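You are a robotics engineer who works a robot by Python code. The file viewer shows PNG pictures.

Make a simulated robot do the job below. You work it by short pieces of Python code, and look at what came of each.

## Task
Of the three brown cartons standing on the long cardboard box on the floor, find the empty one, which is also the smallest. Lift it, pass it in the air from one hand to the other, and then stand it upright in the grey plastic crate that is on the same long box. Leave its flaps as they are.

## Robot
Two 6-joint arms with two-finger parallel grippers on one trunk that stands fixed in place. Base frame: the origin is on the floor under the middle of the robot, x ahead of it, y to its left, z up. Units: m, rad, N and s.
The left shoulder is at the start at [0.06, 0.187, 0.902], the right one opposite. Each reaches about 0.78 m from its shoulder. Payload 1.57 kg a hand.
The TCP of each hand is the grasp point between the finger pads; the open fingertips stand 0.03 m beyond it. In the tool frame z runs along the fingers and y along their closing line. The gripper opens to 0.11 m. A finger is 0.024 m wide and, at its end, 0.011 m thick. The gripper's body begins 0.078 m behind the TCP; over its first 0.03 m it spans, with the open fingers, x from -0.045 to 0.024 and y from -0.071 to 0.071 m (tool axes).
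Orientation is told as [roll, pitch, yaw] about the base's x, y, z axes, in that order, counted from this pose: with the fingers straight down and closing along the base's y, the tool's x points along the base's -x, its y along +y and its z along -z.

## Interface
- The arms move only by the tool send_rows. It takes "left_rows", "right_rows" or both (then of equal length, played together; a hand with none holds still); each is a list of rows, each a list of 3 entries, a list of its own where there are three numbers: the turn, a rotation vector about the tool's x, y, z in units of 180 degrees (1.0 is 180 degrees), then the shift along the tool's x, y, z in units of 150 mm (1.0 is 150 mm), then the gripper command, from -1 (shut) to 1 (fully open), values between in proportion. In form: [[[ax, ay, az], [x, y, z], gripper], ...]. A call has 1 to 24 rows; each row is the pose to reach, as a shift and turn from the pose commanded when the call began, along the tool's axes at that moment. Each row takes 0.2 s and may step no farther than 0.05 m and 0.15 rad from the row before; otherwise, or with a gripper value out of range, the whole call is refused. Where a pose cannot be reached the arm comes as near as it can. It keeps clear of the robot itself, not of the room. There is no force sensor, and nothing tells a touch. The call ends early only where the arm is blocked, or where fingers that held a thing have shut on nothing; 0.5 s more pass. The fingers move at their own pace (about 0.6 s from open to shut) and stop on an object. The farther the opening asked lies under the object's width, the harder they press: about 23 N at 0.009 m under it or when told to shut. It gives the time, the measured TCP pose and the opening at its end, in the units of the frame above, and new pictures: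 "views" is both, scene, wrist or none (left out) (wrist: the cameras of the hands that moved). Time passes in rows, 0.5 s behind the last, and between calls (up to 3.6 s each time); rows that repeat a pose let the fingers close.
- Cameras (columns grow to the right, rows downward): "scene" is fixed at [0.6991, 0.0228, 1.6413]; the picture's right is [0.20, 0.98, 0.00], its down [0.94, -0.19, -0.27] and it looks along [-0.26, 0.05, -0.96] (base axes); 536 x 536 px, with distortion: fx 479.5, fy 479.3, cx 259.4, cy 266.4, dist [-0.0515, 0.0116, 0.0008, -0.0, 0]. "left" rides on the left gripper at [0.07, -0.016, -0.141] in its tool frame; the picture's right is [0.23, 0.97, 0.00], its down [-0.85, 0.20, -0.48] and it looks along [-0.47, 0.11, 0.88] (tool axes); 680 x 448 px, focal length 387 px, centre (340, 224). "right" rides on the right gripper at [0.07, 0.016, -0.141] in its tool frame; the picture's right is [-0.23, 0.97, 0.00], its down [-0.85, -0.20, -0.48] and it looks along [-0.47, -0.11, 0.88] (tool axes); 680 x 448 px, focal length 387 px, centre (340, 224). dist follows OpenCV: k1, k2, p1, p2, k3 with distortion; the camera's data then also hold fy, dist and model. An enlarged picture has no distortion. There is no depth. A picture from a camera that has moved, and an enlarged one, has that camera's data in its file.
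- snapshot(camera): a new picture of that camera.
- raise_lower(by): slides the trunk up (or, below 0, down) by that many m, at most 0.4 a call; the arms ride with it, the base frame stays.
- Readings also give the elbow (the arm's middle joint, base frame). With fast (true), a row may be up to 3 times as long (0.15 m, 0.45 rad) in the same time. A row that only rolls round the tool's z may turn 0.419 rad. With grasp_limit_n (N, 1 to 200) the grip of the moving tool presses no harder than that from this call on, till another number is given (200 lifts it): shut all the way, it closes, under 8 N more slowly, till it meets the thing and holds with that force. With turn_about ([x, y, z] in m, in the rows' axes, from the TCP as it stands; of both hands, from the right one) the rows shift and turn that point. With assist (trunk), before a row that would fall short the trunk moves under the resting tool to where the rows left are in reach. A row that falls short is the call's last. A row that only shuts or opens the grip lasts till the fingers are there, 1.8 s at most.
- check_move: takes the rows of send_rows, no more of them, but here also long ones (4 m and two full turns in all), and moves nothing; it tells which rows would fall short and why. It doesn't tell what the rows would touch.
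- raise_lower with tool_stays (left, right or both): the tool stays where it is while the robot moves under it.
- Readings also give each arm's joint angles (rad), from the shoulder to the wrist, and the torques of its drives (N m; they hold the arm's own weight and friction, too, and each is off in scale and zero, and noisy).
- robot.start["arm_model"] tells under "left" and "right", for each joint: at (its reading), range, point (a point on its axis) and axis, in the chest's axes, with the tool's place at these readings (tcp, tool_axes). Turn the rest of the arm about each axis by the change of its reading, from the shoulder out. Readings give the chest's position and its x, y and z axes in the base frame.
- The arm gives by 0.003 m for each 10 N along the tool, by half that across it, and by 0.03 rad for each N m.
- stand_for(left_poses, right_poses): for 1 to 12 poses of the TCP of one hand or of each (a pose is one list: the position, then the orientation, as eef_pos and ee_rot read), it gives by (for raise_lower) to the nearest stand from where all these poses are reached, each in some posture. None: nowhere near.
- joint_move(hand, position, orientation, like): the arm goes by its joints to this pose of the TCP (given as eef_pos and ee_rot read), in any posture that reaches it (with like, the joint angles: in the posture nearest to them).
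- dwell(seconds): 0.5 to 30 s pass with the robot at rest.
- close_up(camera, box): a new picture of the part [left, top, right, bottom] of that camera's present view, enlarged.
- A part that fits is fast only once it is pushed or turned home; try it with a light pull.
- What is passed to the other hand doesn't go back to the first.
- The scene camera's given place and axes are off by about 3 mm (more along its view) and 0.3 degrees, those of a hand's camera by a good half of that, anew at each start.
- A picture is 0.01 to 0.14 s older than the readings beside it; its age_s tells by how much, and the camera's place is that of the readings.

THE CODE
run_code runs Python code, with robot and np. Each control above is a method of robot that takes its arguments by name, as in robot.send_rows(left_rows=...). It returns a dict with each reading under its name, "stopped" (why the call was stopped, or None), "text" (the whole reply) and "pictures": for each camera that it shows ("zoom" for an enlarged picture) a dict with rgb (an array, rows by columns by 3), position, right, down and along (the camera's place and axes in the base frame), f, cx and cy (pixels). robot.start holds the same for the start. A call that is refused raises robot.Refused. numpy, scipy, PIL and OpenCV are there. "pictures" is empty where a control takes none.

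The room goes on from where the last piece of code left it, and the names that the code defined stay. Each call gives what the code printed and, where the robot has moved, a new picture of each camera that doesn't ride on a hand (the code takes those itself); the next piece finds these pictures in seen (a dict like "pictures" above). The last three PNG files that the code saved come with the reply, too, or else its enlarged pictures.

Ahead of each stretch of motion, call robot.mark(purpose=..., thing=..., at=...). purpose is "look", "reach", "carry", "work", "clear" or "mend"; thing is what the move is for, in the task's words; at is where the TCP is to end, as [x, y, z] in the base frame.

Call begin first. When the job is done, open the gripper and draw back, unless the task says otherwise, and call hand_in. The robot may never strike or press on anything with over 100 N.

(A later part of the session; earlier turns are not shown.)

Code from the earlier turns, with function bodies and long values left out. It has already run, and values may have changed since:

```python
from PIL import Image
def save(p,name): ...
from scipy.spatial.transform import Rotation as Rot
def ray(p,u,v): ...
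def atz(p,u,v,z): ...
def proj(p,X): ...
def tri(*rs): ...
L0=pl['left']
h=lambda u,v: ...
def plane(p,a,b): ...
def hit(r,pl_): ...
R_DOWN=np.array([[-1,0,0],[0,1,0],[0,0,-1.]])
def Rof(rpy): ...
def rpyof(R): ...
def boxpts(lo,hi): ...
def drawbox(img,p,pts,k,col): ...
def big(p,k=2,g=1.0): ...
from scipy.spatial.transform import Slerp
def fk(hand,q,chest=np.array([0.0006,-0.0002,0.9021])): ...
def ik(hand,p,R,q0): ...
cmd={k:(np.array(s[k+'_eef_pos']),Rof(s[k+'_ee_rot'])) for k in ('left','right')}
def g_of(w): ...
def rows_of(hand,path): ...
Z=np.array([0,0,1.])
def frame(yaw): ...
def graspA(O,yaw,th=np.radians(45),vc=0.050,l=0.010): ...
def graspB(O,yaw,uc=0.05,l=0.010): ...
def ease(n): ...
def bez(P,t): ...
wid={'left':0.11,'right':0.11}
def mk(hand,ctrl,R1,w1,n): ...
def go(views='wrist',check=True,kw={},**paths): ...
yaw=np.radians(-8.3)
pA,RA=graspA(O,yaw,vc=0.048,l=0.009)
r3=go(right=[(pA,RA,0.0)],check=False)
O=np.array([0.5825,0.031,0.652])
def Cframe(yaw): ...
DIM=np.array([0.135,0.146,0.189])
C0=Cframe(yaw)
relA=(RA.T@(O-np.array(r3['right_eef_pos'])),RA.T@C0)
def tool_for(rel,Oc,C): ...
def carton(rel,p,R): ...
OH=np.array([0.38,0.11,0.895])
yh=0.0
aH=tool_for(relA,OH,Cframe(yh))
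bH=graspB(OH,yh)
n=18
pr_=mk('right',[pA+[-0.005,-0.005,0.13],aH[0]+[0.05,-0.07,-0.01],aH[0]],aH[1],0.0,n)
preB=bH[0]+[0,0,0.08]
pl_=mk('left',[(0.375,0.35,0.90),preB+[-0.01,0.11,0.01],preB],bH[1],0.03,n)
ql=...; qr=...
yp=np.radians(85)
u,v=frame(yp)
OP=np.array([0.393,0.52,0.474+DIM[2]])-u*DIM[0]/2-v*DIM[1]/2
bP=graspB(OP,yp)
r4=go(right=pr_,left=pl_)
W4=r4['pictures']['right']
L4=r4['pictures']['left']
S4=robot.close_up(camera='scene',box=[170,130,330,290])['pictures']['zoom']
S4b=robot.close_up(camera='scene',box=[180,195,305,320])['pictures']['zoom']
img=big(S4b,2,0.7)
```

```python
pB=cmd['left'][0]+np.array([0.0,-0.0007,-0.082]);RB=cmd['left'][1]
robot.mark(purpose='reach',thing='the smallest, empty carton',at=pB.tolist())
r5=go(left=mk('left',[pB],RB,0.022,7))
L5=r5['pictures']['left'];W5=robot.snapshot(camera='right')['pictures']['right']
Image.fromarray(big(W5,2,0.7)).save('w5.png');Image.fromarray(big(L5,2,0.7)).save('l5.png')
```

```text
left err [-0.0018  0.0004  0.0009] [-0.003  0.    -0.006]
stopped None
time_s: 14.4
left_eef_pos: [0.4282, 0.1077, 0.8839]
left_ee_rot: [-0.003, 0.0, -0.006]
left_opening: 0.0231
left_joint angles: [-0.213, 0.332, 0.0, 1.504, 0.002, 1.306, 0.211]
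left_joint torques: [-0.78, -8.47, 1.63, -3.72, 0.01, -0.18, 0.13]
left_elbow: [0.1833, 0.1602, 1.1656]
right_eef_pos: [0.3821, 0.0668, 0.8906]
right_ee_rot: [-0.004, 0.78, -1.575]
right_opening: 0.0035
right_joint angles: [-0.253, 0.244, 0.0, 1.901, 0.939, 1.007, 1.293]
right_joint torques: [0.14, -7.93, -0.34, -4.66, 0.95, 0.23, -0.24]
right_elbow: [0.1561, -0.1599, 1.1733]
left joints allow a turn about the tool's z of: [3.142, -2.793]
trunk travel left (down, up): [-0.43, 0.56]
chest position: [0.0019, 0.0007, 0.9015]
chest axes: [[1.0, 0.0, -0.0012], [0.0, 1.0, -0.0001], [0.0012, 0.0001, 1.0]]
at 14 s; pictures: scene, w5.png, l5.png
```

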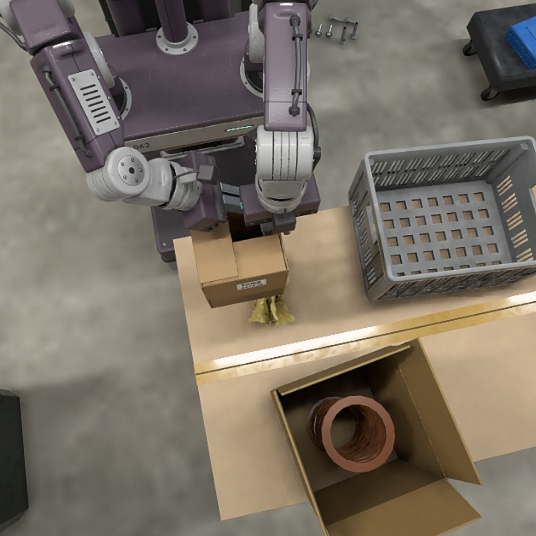

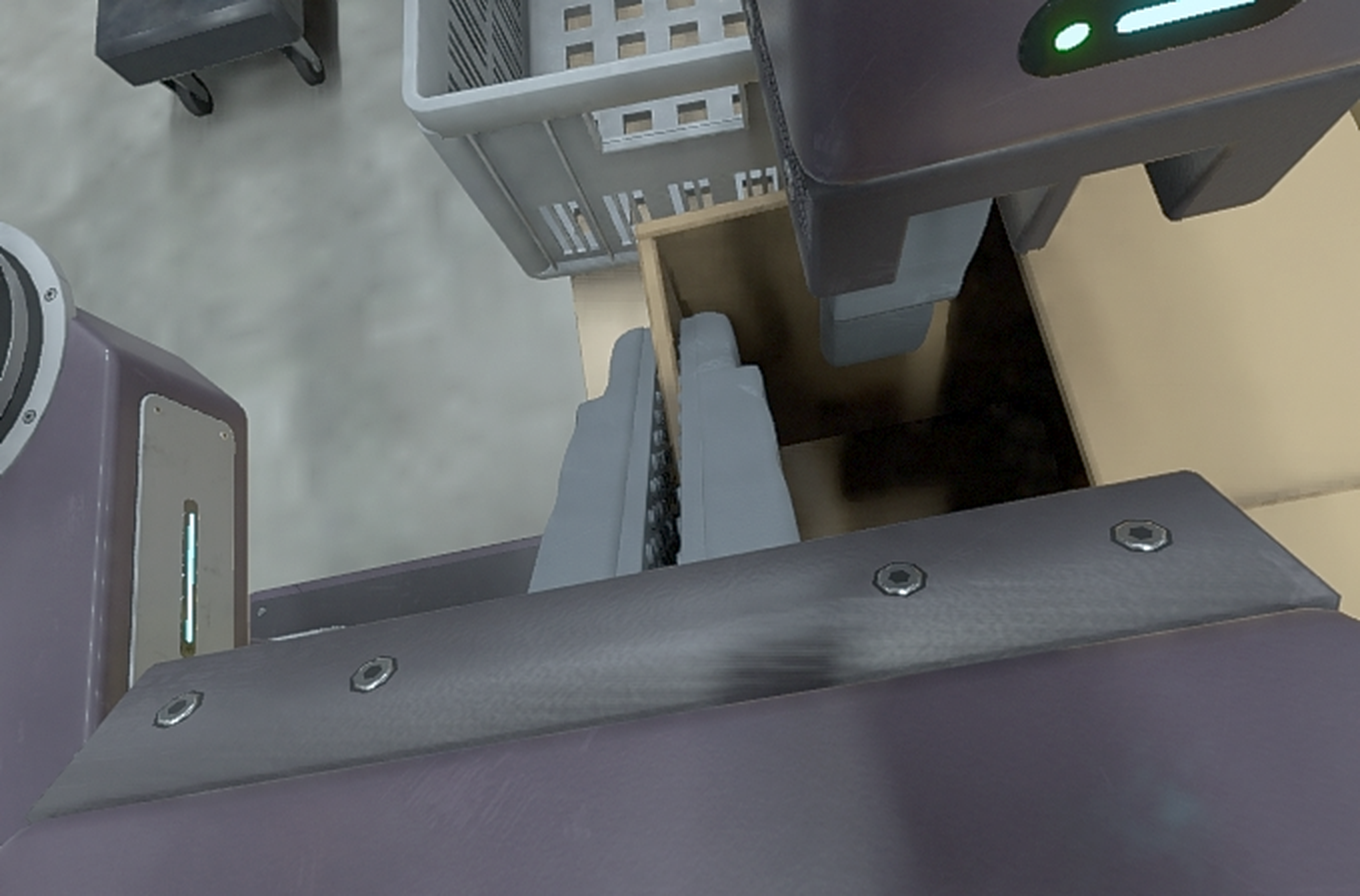

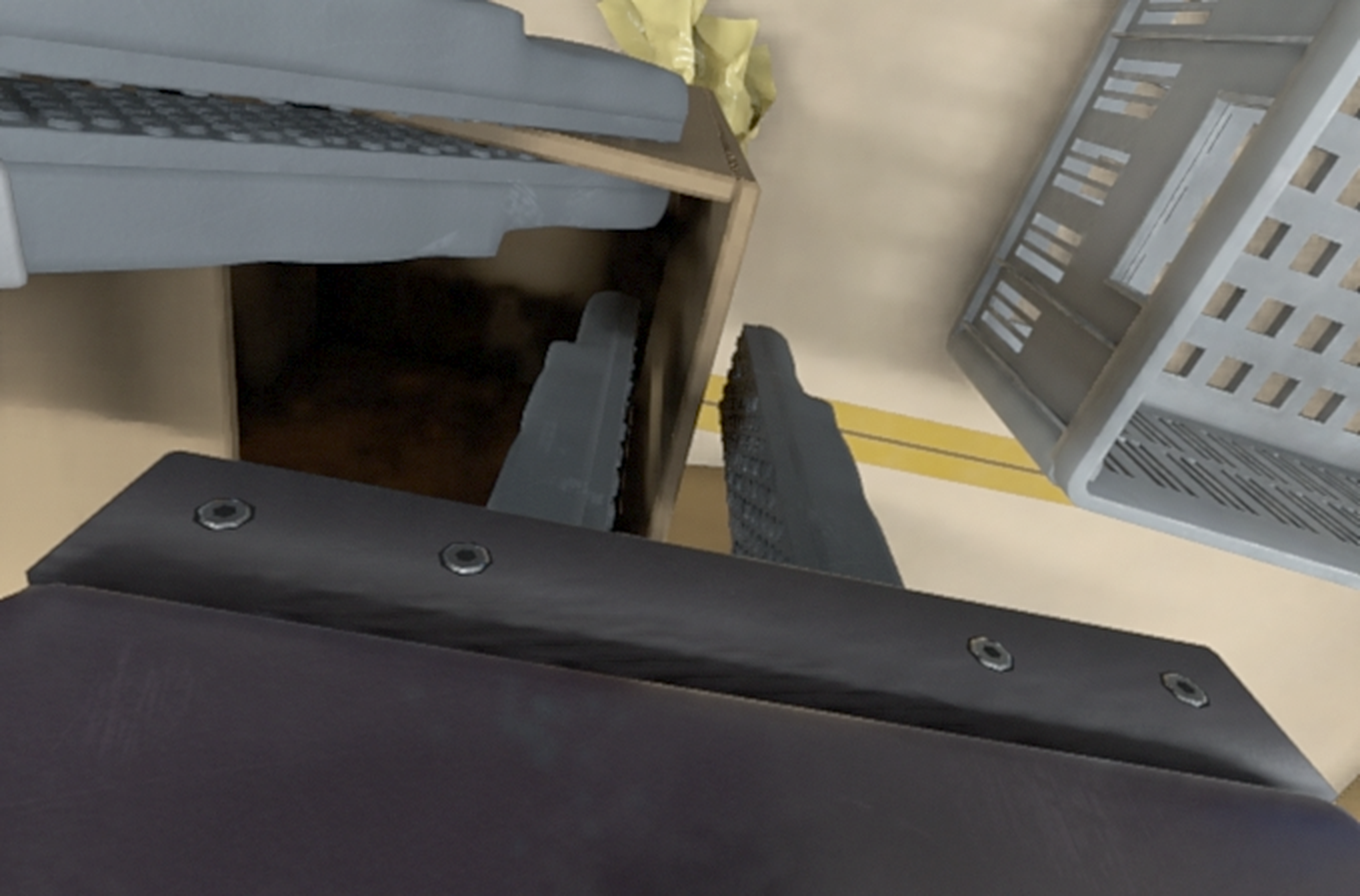

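```python
r6=go(left=[(pB,RB,0.0)],check=False)
L6=r6['pictures']['left'];W6=robot.snapshot(camera='right')['pictures']['right']
Image.fromarray(np.vstack([big(W6,1,0.7),big(L6,1,0.7)])).save('w6.png')
```

```text
left err [-0.0019  0.0001  0.0011] [-0.003  0.002 -0.006]
stopped None
time_s: 15.0
left_eef_pos: [0.4281, 0.1074, 0.8841]
left_ee_rot: [-0.003, 0.002, -0.006]
left_opening: 0.0038
left_joint angles: [-0.213, 0.332, 0.0, 1.501, 0.002, 1.307, 0.209]
left_joint torques: [-1.39, -8.46, 1.72, -3.96, 0.36, -0.17, 0.2]
left_elbow: [0.1833, 0.1602, 1.1656]
right_eef_pos: [0.382, 0.0664, 0.8906]
right_ee_rot: [-0.004, 0.78, -1.577]
right_opening: 0.0035
right_joint angles: [-0.251, 0.244, 0.0, 1.902, 0.939, 1.007, 1.292]
right_joint torques: [-0.64, -8.18, -0.45, -5.49, 1.12, 0.3, -0.29]
right_elbow: [0.1561, -0.1599, 1.1733]
left joints allow a turn about the tool's z of: [3.142, -2.793]
trunk travel left (down, up): [-0.43, 0.56]
chest position: [0.0019, 0.0007, 0.9015]
chest axes: [[1.0, 0.0, -0.0012], [0.0, 1.0, -0.0001], [0.0012, 0.0001, 1.0]]
at 15 s; pictures: scene, w6.png
```

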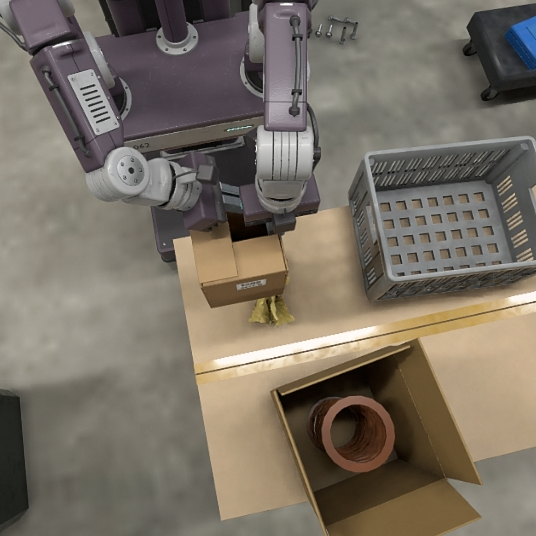

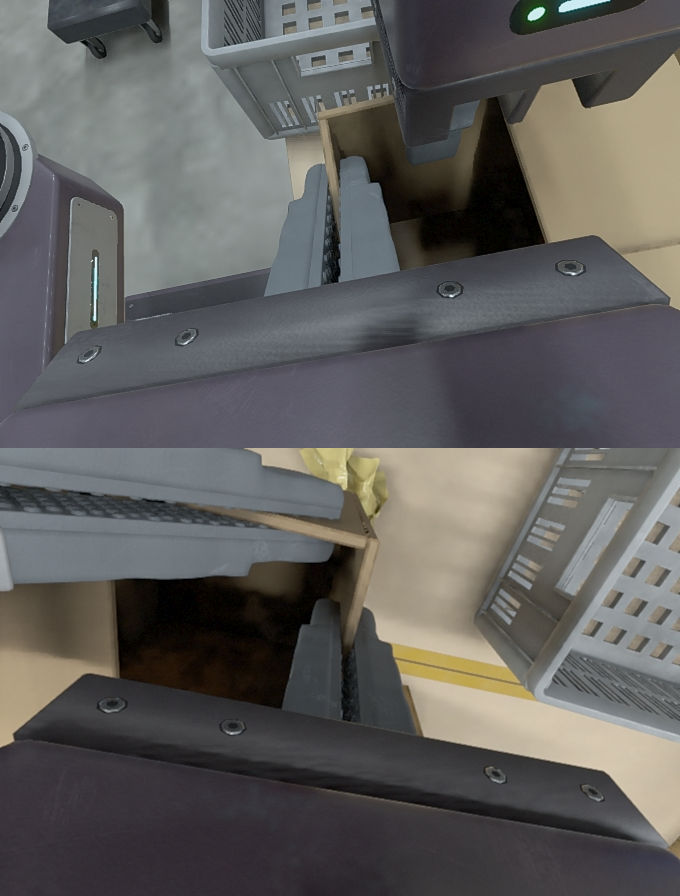

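```python
p0,R0c=cmd['right']
pend=p0+np.array([0,-0.15,0.09])
robot.mark(purpose='clear',thing='the smallest, empty carton',at=pend.tolist())
wid['right']=0.018
path=[(p0,R0c,0.018)]+mk('right',[p0-0.11*R0c[:,2]+0.012*R0c[:,0],pend],R0c,0.018,9)
print([ (R0c.T@(p-p0)).round(4).tolist() for p,_,_ in path])
r7=go(right=path,views='both')
L7=robot.snapshot(camera='left')['pictures']['left'];W7=robot.snapshot(camera='right')['pictures']['right']
Image.fromarray(np.vstack([big(W7,1,0.7),big(L7,1,0.7)])).save('w7.png')
S7=robot.close_up(camera='scene',box=[180,195,305,320])['pictures']['zoom'];Image.fromarray(big(S7,2,0.7)).save('s7.png')
S7c=robot.close_up(camera='scene',box=[336,120,536,320])['pictures']['zoom'];Image.fromarray(big(S7c,2,0.8)).save('s7c.png')
```

```text
[[0.0, 0.0, 0.0], [0.0007, 0.0, -0.0066], [0.0019, -0.0, -0.025], [0.0018, -0.0, -0.0519], [-0.0014, 0.0, -0.0823], [-0.0088, 0.0, -0.1118], [-0.0194, 0.0, -0.1367], [-0.0306, 0.0, -0.155], [-0.0392, 0.0, -0.1661], [-0.0424, 0.0, -0.1697]]
right err [-0.0002 -0.001   0.0005] [-0.0034  0.0028  0.0006]
stopped None
time_s: 17.8
left_eef_pos: [0.4297, 0.1075, 0.8833]
left_ee_rot: [0.003, 0.001, -0.002]
left_opening: 0.0038
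left_joint angles: [-0.216, 0.333, 0.0, 1.501, -0.002, 1.307, 0.215]
left_joint torques: [-0.97, -8.79, 1.89, -4.3, 0.05, -0.15, 0.15]
left_elbow: [0.1852, 0.1582, 1.1617]
right_eef_pos: [0.3816, -0.0834, 0.9804]
right_ee_rot: [-0.004, 0.782, -1.573]
right_opening: 0.0176
right_joint angles: [0.206, 0.148, 0.0, 1.662, 0.763, 1.543, 1.258]
right_joint torques: [0.04, -6.06, -0.51, -4.8, 0.83, 0.22, -0.12]
right_elbow: [0.1338, -0.2019, 1.1829]
right joints allow a turn about the tool's z of: [1.745, -4.189]
trunk travel left (down, up): [-0.43, 0.56]
chest position: [0.0018, 0.0004, 0.9015]
chest axes: [[1.0, 0.0, -0.0012], [0.0, 1.0, 0.0002], [0.0012, -0.0002, 1.0]]
at 18 s; pictures: scene, w7.png, s7.png, s7c.png
```

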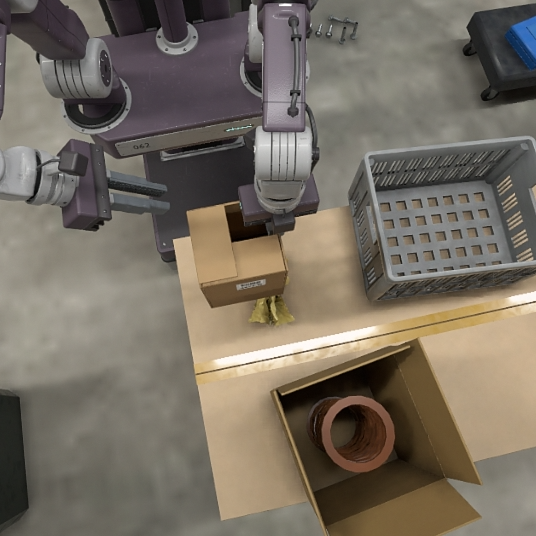

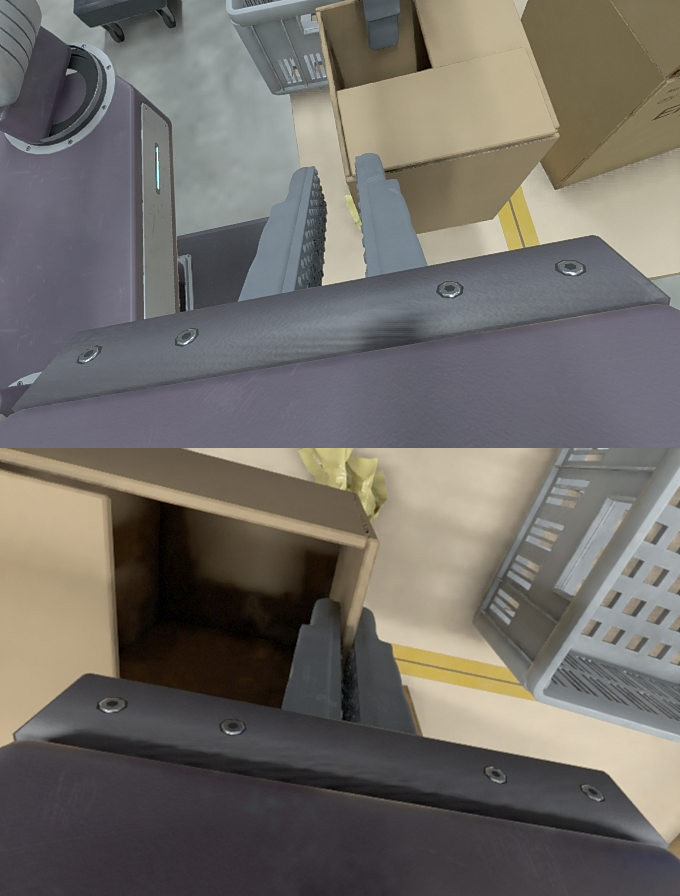

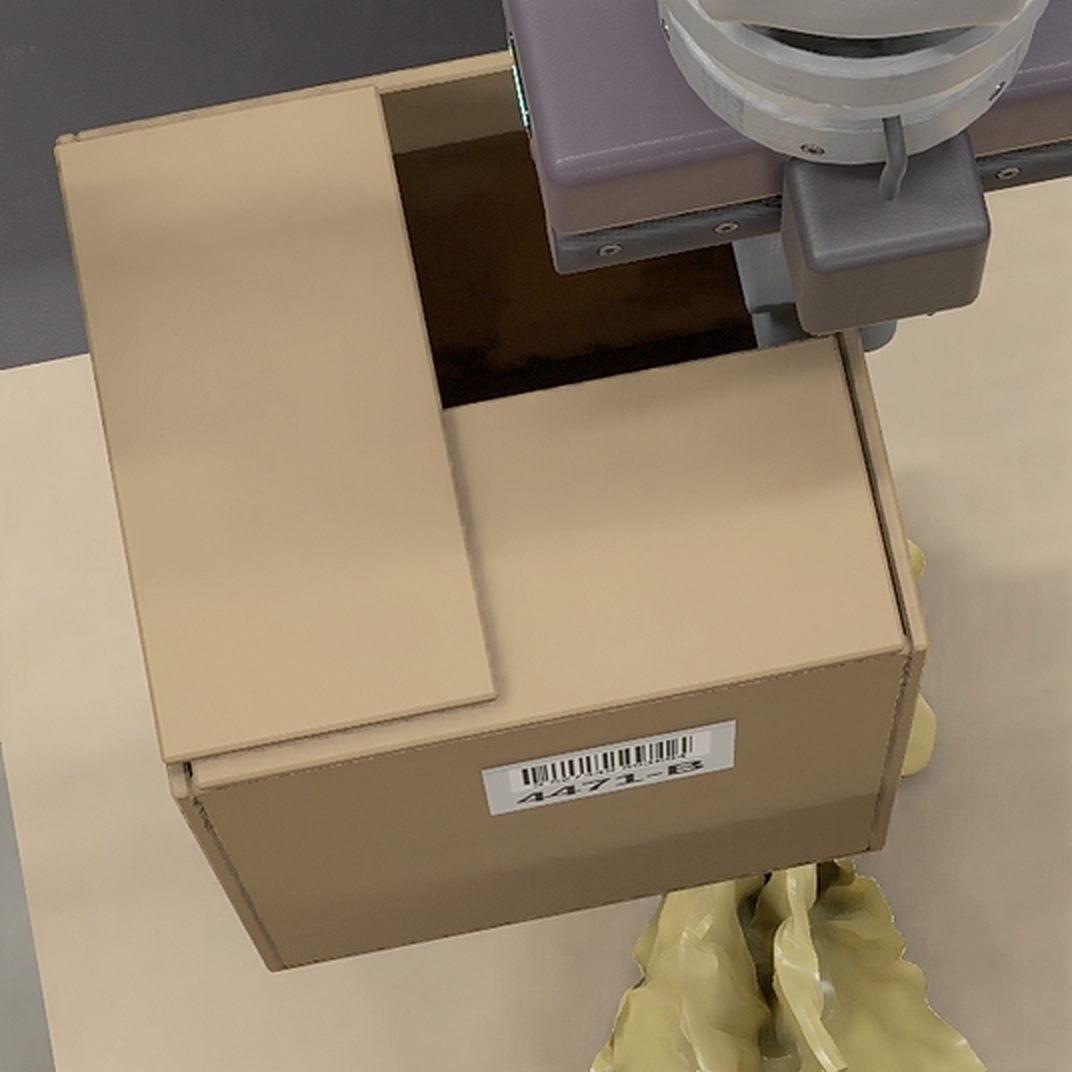

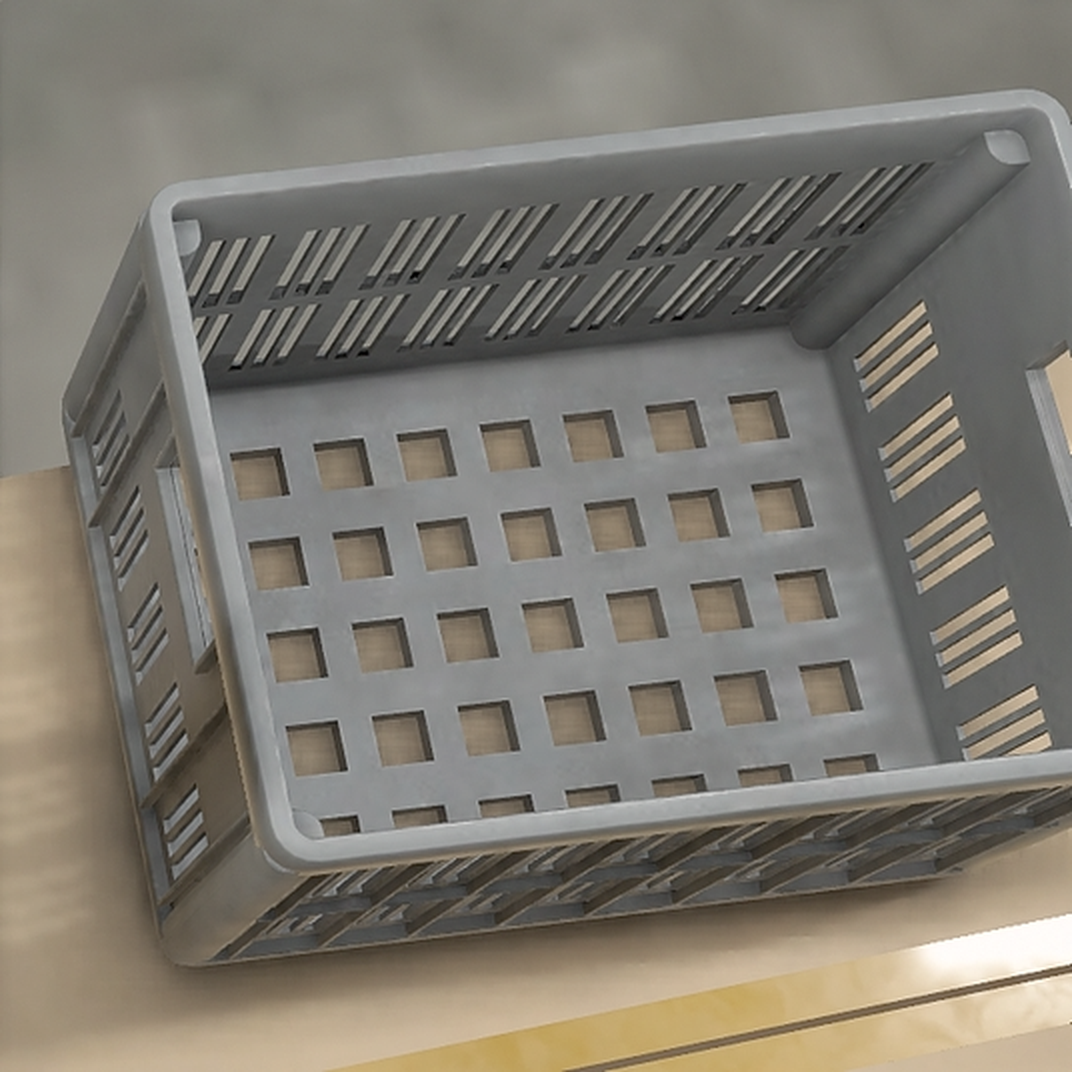

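```python
print('rim near corner',tri(ray(W4,*h(419,96)),ray(S7c,*h(174,206))))
print('rim far corner',tri(ray(L4,*h(1026,421)),ray(S7c,*h(301,836))))
for z in (0.69,0.70): print([atz(S7c,*h(*uv),z) for uv in [(174,206),(1045,114),(301,836),(1071,748)]])
print('floor',[atz(S7c,*h(*uv),.473) for uv in [(215,388),(790,325),(835,352),(938,758)]])
# hole (row2,col4) from L4/L0/scene
print(tri(ray(L0,*h(1137,401)),ray(S7c,*h(801,665))))
zh=robot.close_up(camera='scene',box=[420,180,510,270])['pictures']['zoom'];Image.fromarray(big(zh,2,0.8)).save('zh.png')
print('carton top',[atz(S7,*h(*uv),.897) for uv in [(57,136),(173,797),(927,648)]],'bottom',[atz(S7,*h(*uv),.707) for uv in [(271,972),(886,848)]])
```

```text
rim near corner (array([0.2394, 0.3655, 0.6886]), [np.float64(0.001132260185296884), np.float64(0.0011322601852967777)])
rim far corner (array([0.5144, 0.3426, 0.6852]), [np.float64(0.0010199383121920625), np.float64(0.0010199383121920272)])
[array([0.2389, 0.3653, 0.69  ]), array([0.2718, 0.7415, 0.69  ]), array([0.5149, 0.342 , 0.69  ]), array([0.5418, 0.6514, 0.69  ])]
[array([0.2437, 0.3617, 0.7   ]), array([0.2763, 0.7339, 0.7   ]), array([0.5168, 0.3386, 0.7   ]), array([0.5435, 0.6448, 0.7   ])]
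floor [array([0.2374, 0.4369, 0.473 ]), array([0.263 , 0.7346, 0.473 ]), array([0.282 , 0.7521, 0.473 ]), array([0.4977, 0.7296, 0.473 ])]
(array([0.44  , 0.6764, 0.4758]), [np.float64(0.00168931829873349), np.float64(0.00168931829873356)])
carton top [array([ 0.3764, -0.035 ,  0.897 ]), array([ 0.5112, -0.0352,  0.897 ]), array([0.5115, 0.1086, 0.897 ])] bottom [array([ 0.5086, -0.0348,  0.707 ]), array([0.5087, 0.1106, 0.707 ])]
at 18 s; pictures: zh.png
```

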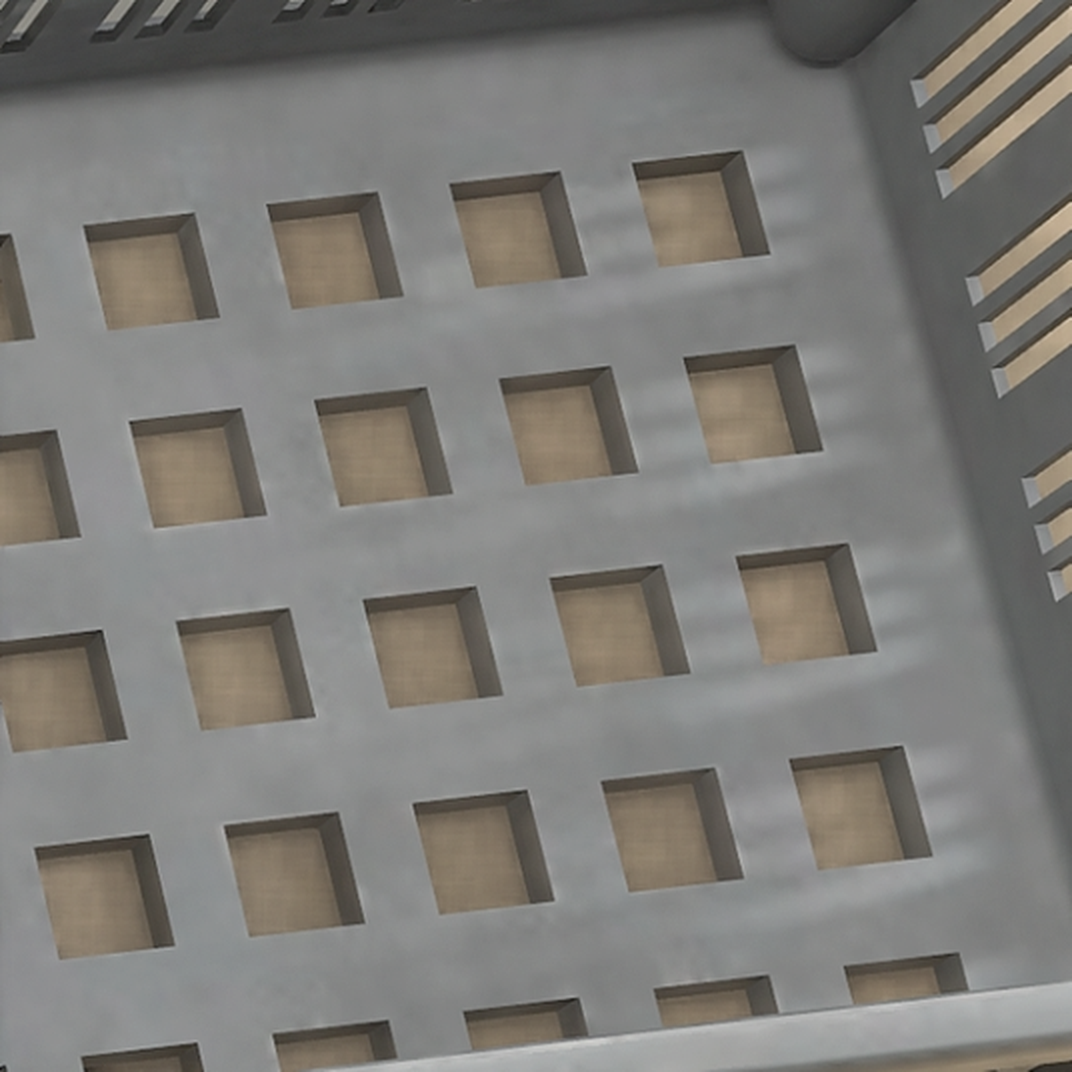

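```python
for a,b in [((904,746),(878,761)),((743,151),(720,171)),((476,587),(455,602))]:
    top=atz(zh,*h(*a),.473);X,_=tri((top,Z),ray(zh,*h(*b)));print('depth',.473-X[2])
pm=np.array(r7['left_eef_pos']);Rm=Rof(r7['left_ee_rot'])
relB=(Rm.T@(np.array([0.380,0.1093,0.896])-pm),R_DOWN.T@Cframe(0))
DIM=np.array([0.135,0.144,0.190])
yp=np.radians(85.1);u,v=frame(yp);ctr=np.array([0.395,0.535,0.473+DIM[2]])
OP=ctr-u*DIM[0]/2-v*DIM[1]/2
bP=tool_for(relB,OP,Cframe(yp));print(bP[0],rpyof(bP[1]))
# one flowing path: up and over the rim, then down to 3 cm above the floor
p0,R0c=cmd['left'];hi=0.925;above=np.array([bP[0][0],bP[0][1],hi]);low=bP[0]+[0,0,0.03]
dirn=(above-np.array([p0[0],p0[1],hi]));dirn/=np.linalg.norm(dirn)
k1=above-0.06*dirn;k2=above-[0,0,0.06]
pts=[bez([p0,p0+0.04*dirn+[0,0,0.05],k1-0.15*dirn,k1],t) for t in np.linspace(0,1,100)]+[bez([k1,above,k2],t) for t in np.linspace(0,1,40)[1:]]+[bez([k2,low],t) for t in np.linspace(0,1,40)[1:]]
pts=np.array(pts);sl_=np.r_[0,np.cumsum(np.linalg.norm(np.diff(pts,axis=0),axis=1))];print(sl_[-1],sl_[110])
slp=Slerp([0,1],Rot.from_matrix([R0c,bP[1]]))
carry=[]
for t in ease(24):
    d=t*sl_[-1];p=np.array([np.interp(d,sl_,pts[:,i]) for i in range(3)]);f=min(d/sl_[112],1);f=np.sin(f*np.pi/2)
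    carry.append((p,slp(f).as_matrix(),0.0))
cu,cv=frame(np.radians(-4.9));ql=r7['left_joint angles'];prev=(p0,R0c)
for p,R,_ in carry:
    c=carton(relB,p,R);rel=c-[0.239,0.3655,0];a=rel@cu;b=-rel@cv;ql,e=ik('left',p,R,ql)
    print(p.round(3),'step',round(np.linalg.norm(p-prev[0]),3),round(Rot.from_matrix(R@prev[1].T).magnitude(),3),'bot',c[:,2].min().round(3),'a',a.min().round(3),a.max().round(3),'b',b.min().round(3),b.max().round(3),'xmax',c[:,0].max().round(3),round(e,4));prev=(p,R)
```

```text
depth 0.011600480552802994
depth 0.011367060482704638
depth 0.010838972191946628
[0.3235 0.5233 0.6504] [0.     0.     1.4853]
0.660130729724401 0.40773042819524546
[0.43  0.109 0.885] step 0.003 0.016 bot 0.708 a 0.162 0.311 b -0.386 -0.229 xmax 0.517 0.0
[0.428 0.115 0.891] step 0.008 0.048 bot 0.714 a 0.16 0.315 b -0.381 -0.219 xmax 0.522 0.0
[0.425 0.126 0.898] step 0.014 0.078 bot 0.721 a 0.157 0.321 b -0.372 -0.201 xmax 0.53 0.0
[0.421 0.143 0.906] step 0.019 0.107 bot 0.728 a 0.153 0.327 b -0.357 -0.176 xmax 0.538 0.0
[0.415 0.166 0.912] step 0.024 0.133 bot 0.735 a 0.147 0.333 b -0.333 -0.144 xmax 0.547 0.0
[0.408 0.193 0.917] step 0.028 0.153 bot 0.74 a 0.142 0.335 b -0.302 -0.107 xmax 0.554 0.0
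[0.4   0.224 0.921] step 0.032 0.167 bot 0.744 a 0.136 0.334 b -0.263 -0.066 xmax 0.557 0.0
[0.391 0.259 0.923] step 0.036 0.172 bot 0.746 a 0.131 0.326 b -0.216 -0.023 xmax 0.555 0.0
[0.382 0.296 0.925] step 0.039 0.167 bot 0.747 a 0.125 0.313 b -0.163 0.021 xmax 0.547 0.0
[0.371 0.336 0.925] step 0.041 0.152 bot 0.748 a 0.118 0.295 b -0.107 0.064 xmax 0.535 0.0
[0.361 0.377 0.925] step 0.042 0.127 bot 0.748 a 0.111 0.275 b -0.051 0.106 xmax 0.52 0.0
[0.35  0.419 0.925] step 0.043 0.094 bot 0.748 a 0.101 0.254 b 0.003 0.148 xmax 0.504 0.0
[0.34  0.46  0.925] step 0.043 0.056 bot 0.748 a 0.09 0.236 b 0.051 0.188 xmax 0.49 0.0
[0.329 0.5   0.917] step 0.042 0.017 bot 0.739 a 0.077 0.221 b 0.092 0.227 xmax 0.478 0.0
[0.324 0.522 0.884] step 0.04 0.0 bot 0.707 a 0.07 0.214 b 0.113 0.248 xmax 0.473 0.0
[0.323 0.523 0.845] step 0.039 0.0 bot 0.668 a 0.069 0.213 b 0.115 0.25 xmax 0.473 0.0
[0.323 0.523 0.809] step 0.036 0.0 bot 0.632 a 0.069 0.213 b 0.115 0.25 xmax 0.473 0.0
[0.323 0.523 0.777] step 0.032 0.0 bot 0.6 a 0.069 0.213 b 0.115 0.25 xmax 0.473 0.0
[0.323 0.523 0.749] step 0.028 0.0 bot 0.571 a 0.069 0.213 b 0.115 0.25 xmax 0.473 0.0
[0.323 0.523 0.725] step 0.024 0.0 bot 0.547 a 0.069 0.213 b 0.115 0.25 xmax 0.473 0.0
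[0.323 0.523 0.705] step 0.019 0.0 bot 0.528 a 0.069 0.213 b 0.115 0.25 xmax 0.473 0.0
[0.323 0.523 0.692] step 0.014 0.0 bot 0.514 a 0.069 0.213 b 0.115 0.25 xmax 0.473 0.0
[0.323 0.523 0.683] step 0.008 0.0 bot 0.506 a 0.069 0.213 b 0.115 0.25 xmax 0.473 0.0
[0.323 0.523 0.68 ] step 0.003 0.0 bot 0.503 a 0.069 0.213 b 0.115 0.25 xmax 0.473 0.0
at 18 s; pictures: none, as the robot has not moved
```

```python
inc=np.r_[[0.02,0.05,0.09,0.12],[0.135]*7,[0.12,0.08,0.045,0.015],[0]*9];fr=np.clip(np.cumsum(inc)/inc.sum(),0,1)
carry=[(p,slp(f).as_matrix(),0.0) for (p,_,_),f in zip(carry,fr)]
robot.mark(purpose='carry',thing='the smallest, empty carton into the grey plastic crate',at=bP[0].tolist())
r8=go(left=carry)
L8=robot.snapshot(camera='left')['pictures']['left'];Image.fromarray(big(L8,2,0.7)).save('l8.png')
S8=robot.close_up(camera='scene',box=[336,120,536,320])['pictures']['zoom'];Image.fromarray(big(S8,2,0.8)).save('s8.png')
```

```text
left err [-0.0013  0.0011 -0.0001] [-0.0057  0.0035  0.0007]
stopped None
time_s: 23.4
left_eef_pos: [0.3222, 0.5244, 0.6803]
left_ee_rot: [0.003, 0.006, 1.486]
left_opening: 0.0038
left_joint angles: [0.908, 0.787, 0.0, 1.576, 0.0, 0.782, 0.578]
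left_joint torques: [-1.21, -12.4, 1.94, -2.9, 0.04, -0.2, 0.24]
left_elbow: [0.1958, 0.3661, 1.0817]
right_eef_pos: [0.3814, -0.0801, 0.9804]
right_ee_rot: [-0.003, 0.781, -1.574]
right_opening: 0.0176
right_joint angles: [0.206, 0.148, 0.0, 1.662, 0.763, 1.543, 1.258]
right_joint torques: [0.27, -5.81, -0.58, -4.33, 0.86, 0.26, -0.15]
right_elbow: [0.1338, -0.2019, 1.1829]
left joints allow a turn about the tool's z of: [3.491, -2.443]
trunk travel left (down, up): [-0.43, 0.56]
chest position: [0.0005, 0.0003, 0.9027]
chest axes: [[1.0, 0.0, -0.001], [0.0, 1.0, -0.0012], [0.001, 0.0012, 1.0]]
at 23 s; pictures: scene, l8.png, s8.png
```

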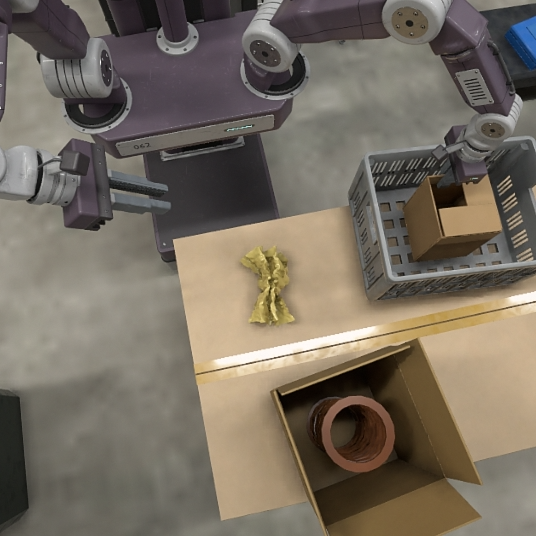

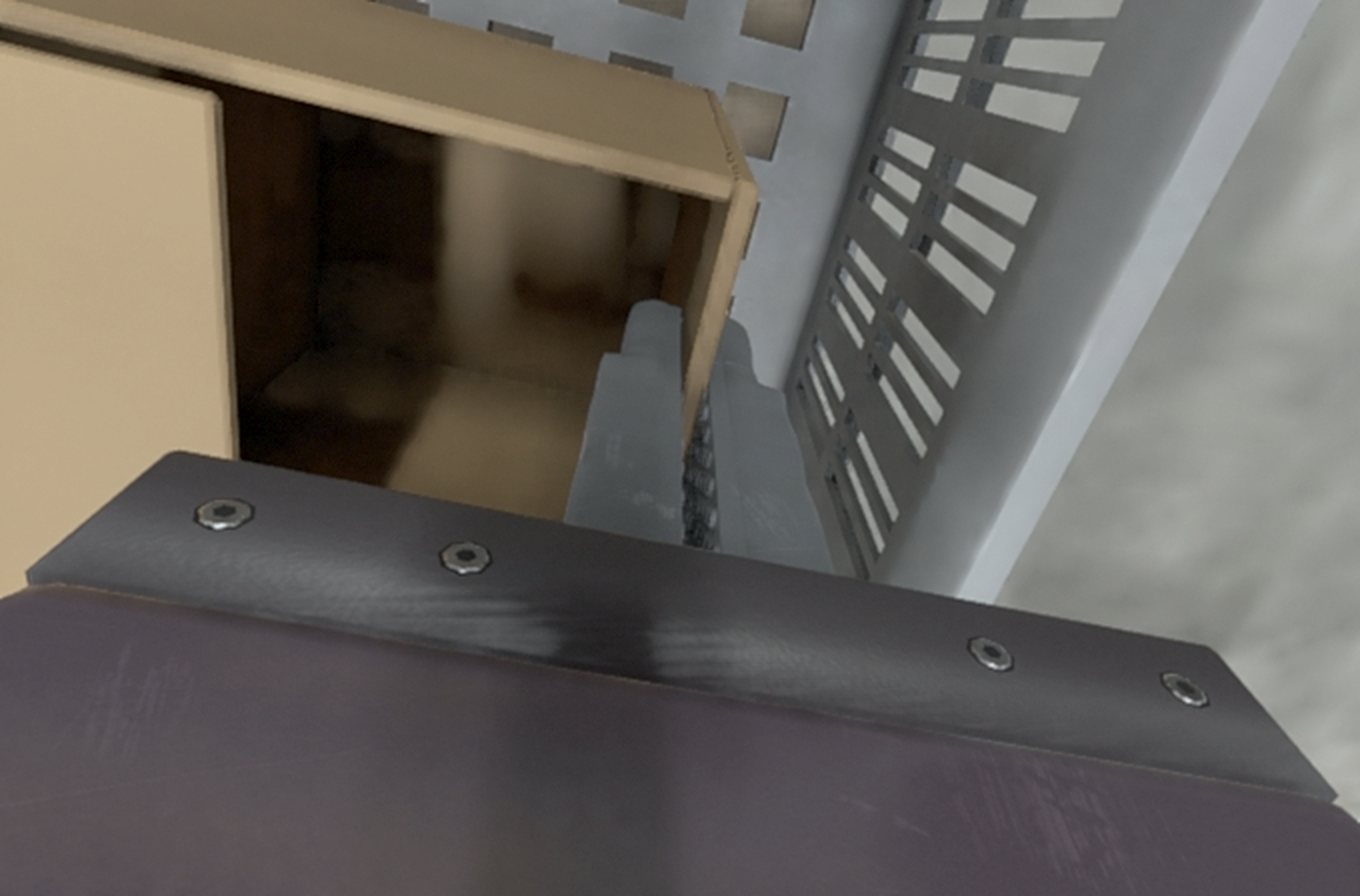

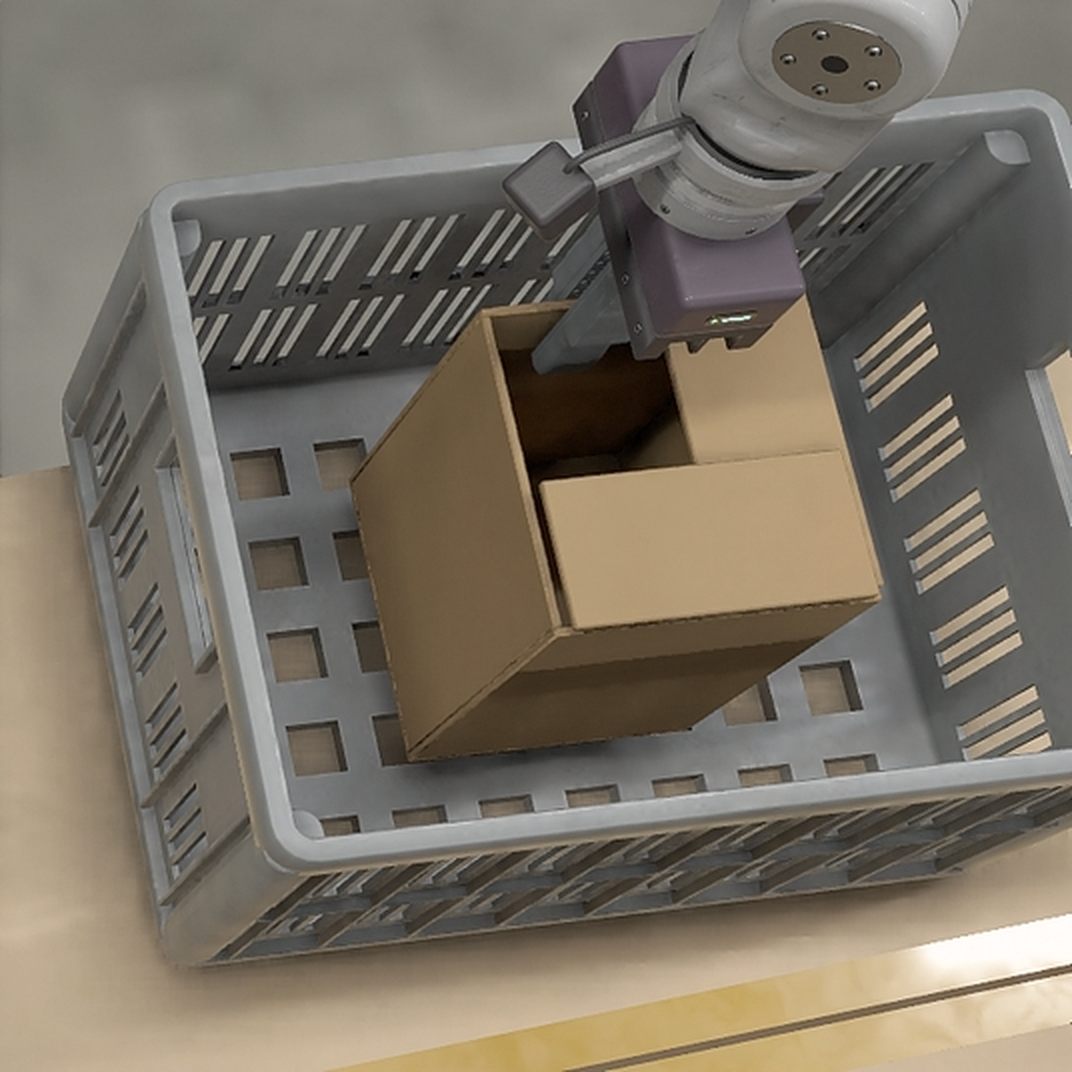

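```python
print('bottom',tri(ray(L8,*h(716,92)),ray(S8,*h(350,482))))
print('top',tri(ray(L8,*h(759,183)),ray(S8,*h(481,310))))
print('hole',tri(ray(L8,*h(790,96)),ray(S8,*h(314,443))),tri(ray(L8,*h(729,82)),ray(S8,*h(321,490))),tri(ray(L8,*h(802,50)),ray(S8,*h(281,448))))
```

```text
bottom (array([0.3169, 0.4693, 0.5225]), [np.float64(0.0008267504520447565), np.float64(0.000826750452044846)])
top (array([0.3191, 0.4687, 0.7094]), [np.float64(0.00030020580943987093), np.float64(0.0003002058094398651)])
hole (array([0.2868, 0.4673, 0.5004]), [np.float64(0.0003359810865902587), np.float64(0.000335981086590148)]) (array([0.31  , 0.4659, 0.4954]), [np.float64(0.000594827425490437), np.float64(0.0005948274254903405)]) (array([0.2853, 0.4515, 0.4981]), [np.float64(0.00036768221511972887), np.float64(0.0003676822151196951)])
at 23 s; pictures: none, as the robot has not moved
```

```python
pP=cmd['left'][0]-[0,0,0.029]
r9=go(left=mk('left',[pP],cmd['left'][1],0.0,5))
L9=robot.snapshot(camera='left')['pictures']['left'];Image.fromarray(big(L9,2,0.7)).save('l9.png')
S9=robot.close_up(camera='scene',box=[385,185,475,275])['pictures']['zoom'];Image.fromarray(big(S9,2,0.7)).save('s9.png')
```

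```text
left err [-0.0008 -0.0004  0.0013] [ 0.0008 -0.0021 -0.0003]
stopped None
time_s: 24.9
left_eef_pos: [0.3227, 0.5229, 0.6527]
left_ee_rot: [-0.002, -0.001, 1.485]
left_opening: 0.0038
left_joint angles: [0.908, 0.845, 0.0, 1.592, 0.0, 0.7, 0.578]
left_joint torques: [-1.17, -11.14, 1.66, -3.1, -0.12, -0.33, 0.18]
left_elbow: [0.2039, 0.3735, 1.0675]
right_eef_pos: [0.3813, -0.0804, 0.9804]
right_ee_rot: [-0.003, 0.781, -1.574]
right_opening: 0.0176
right_joint angles: [0.206, 0.148, 0.0, 1.662, 0.763, 1.543, 1.258]
right_joint torques: [0.41, -6.15, -0.89, -4.57, 0.83, 0.24, -0.16]
right_elbow: [0.1338, -0.2019, 1.1829]
left joints allow a turn about the tool's z of: [3.491, -2.443]
trunk travel left (down, up): [-0.43, 0.56]
chest position: [0.0004, 0.0001, 0.9027]
chest axes: [[1.0, 0.0, -0.0008], [0.0, 1.0, -0.0009], [0.0008, 0.0009, 1.0]]
at 25 s; pictures: scene, l9.png, s9.png
```

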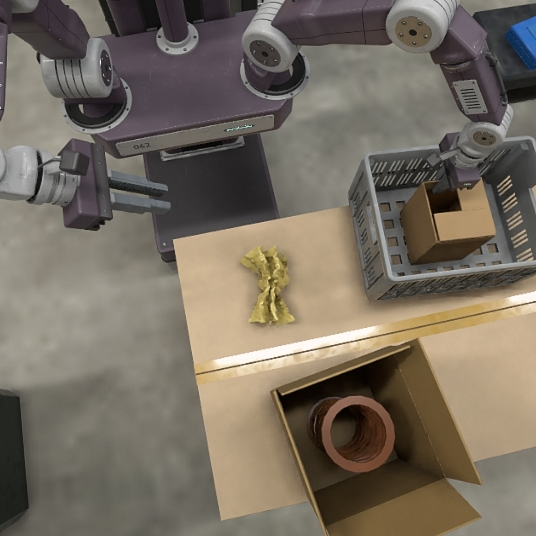

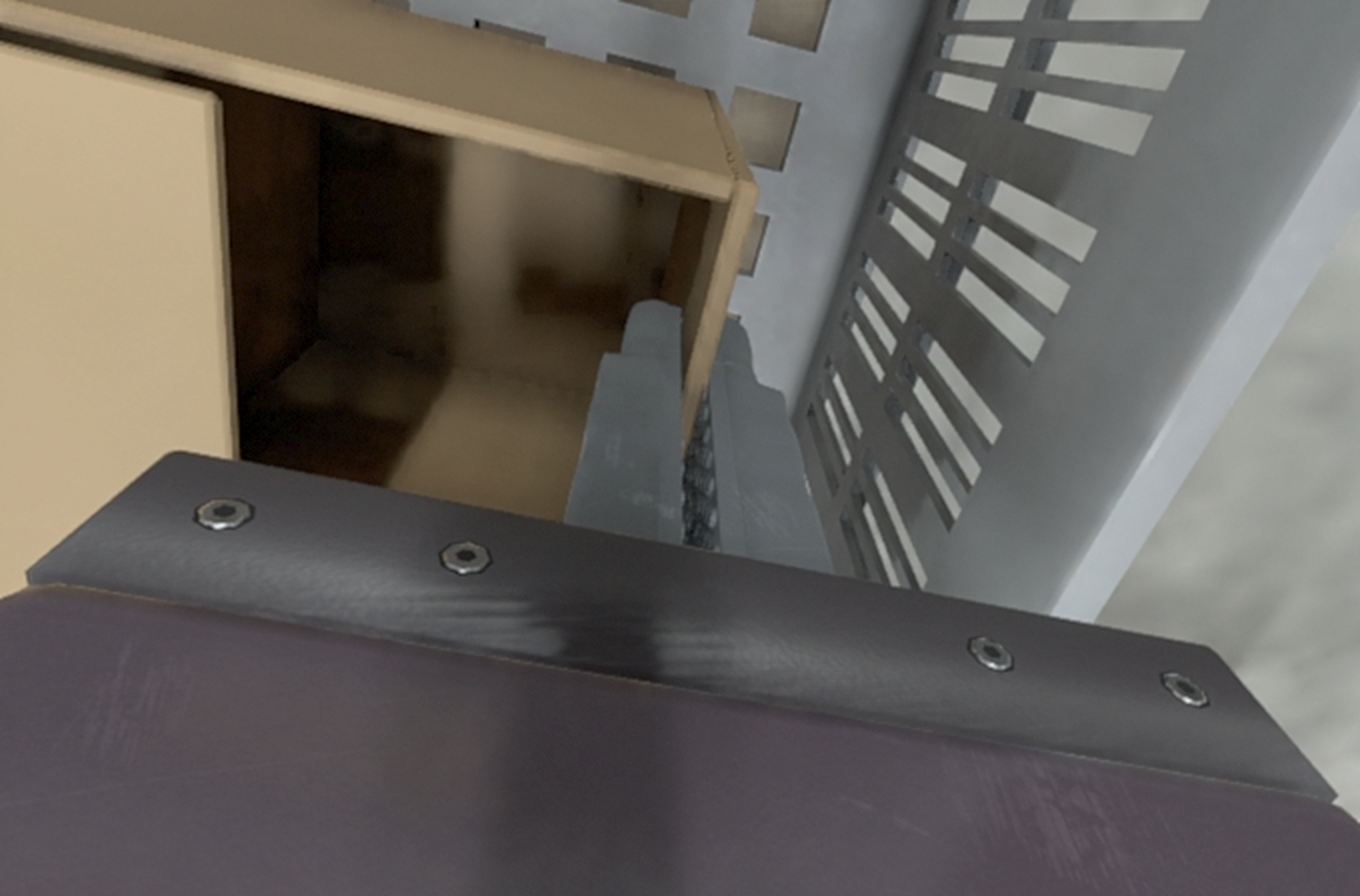

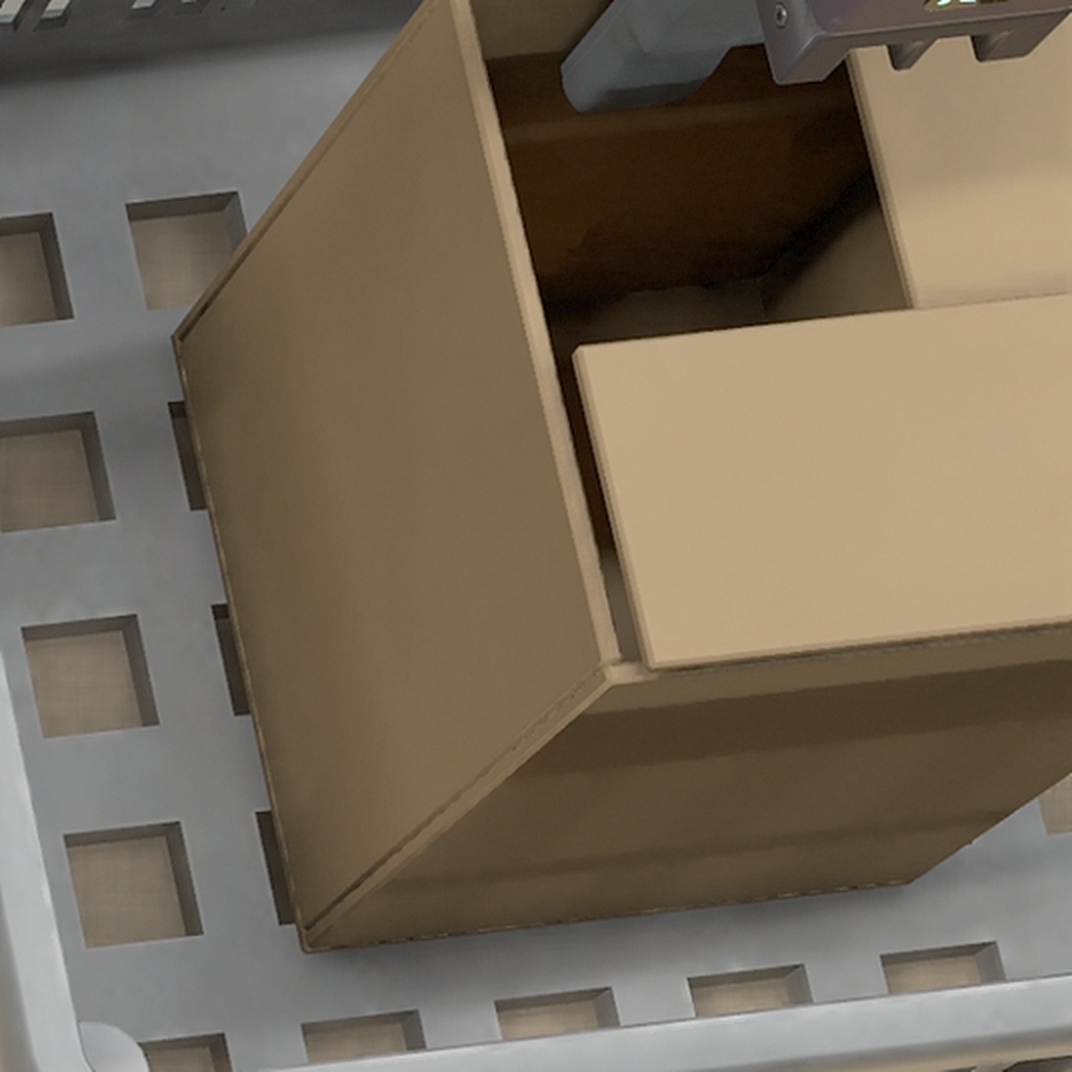

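```python
p0,R0c=cmd['left'];pend=p0+[-0.01,-0.015,0.17]
robot.mark(purpose='clear',thing='the smallest, empty carton',at=pend.tolist())
wid['left']=0.026
path=[(p0,R0c,0.026)]+mk('left',[p0+[0,0,0.11],pend],R0c,0.026,9)
fo=[float(np.clip((p[2]-p0[2]-0.08)/0.08,0,1)) for p,_,_ in path]
path=[(p,R,0.026+f*0.084) for (p,R,_),f in zip(path,fo)]
r10=go(left=path,right=[(*cmd['right'],0.018+f*0.092) for f in fo])
L10=robot.snapshot(camera='left')['pictures']['left'];Image.fromarray(big(L10,2,0.7)).save('l10.png')
S10=robot.close_up(camera='scene',box=[336,120,536,320])['pictures']['zoom'];Image.fromarray(big(S10,2,0.8)).save('s10.png')
```

```text
left err [-0.0021 -0.0008  0.0019] [ 0.0006 -0.0051  0.0007]
right err [-0.0011  0.0005  0.    ] [-0.0024 -0.0021  0.0017]
stopped None
time_s: 28.1
left_eef_pos: [0.3114, 0.5075, 0.8233]
left_ee_rot: [-0.005, -0.001, 1.486]
left_opening: 0.1103
left_joint angles: [0.906, 0.487, 0.0, 1.508, 0.003, 1.141, 0.576]
left_joint torques: [-1.03, -9.05, 1.83, -3.84, -0.04, -0.05, 0.15]
left_elbow: [0.1637, 0.3168, 1.1404]
right_eef_pos: [0.3807, -0.0819, 0.9799]
right_ee_rot: [0.003, 0.783, -1.567]
right_opening: 0.1098
right_joint angles: [0.208, 0.147, 0.0, 1.667, 0.764, 1.541, 1.251]
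right_joint torques: [0.58, -6.07, -0.53, -4.43, 0.91, 0.25, -0.18]
right_elbow: [0.1346, -0.2012, 1.1794]
left joints allow a turn about the tool's z of: [3.491, -2.443]
right joints allow a turn about the tool's z of: [1.745, -4.189]
trunk travel left (down, up): [-0.43, 0.56]
chest position: [0.0002, -0.0, 0.9027]
chest axes: [[1.0, 0.0, -0.0007], [0.0, 1.0, -0.0008], [0.0007, 0.0008, 1.0]]
at 28 s; pictures: scene, l10.png, s10.png
```

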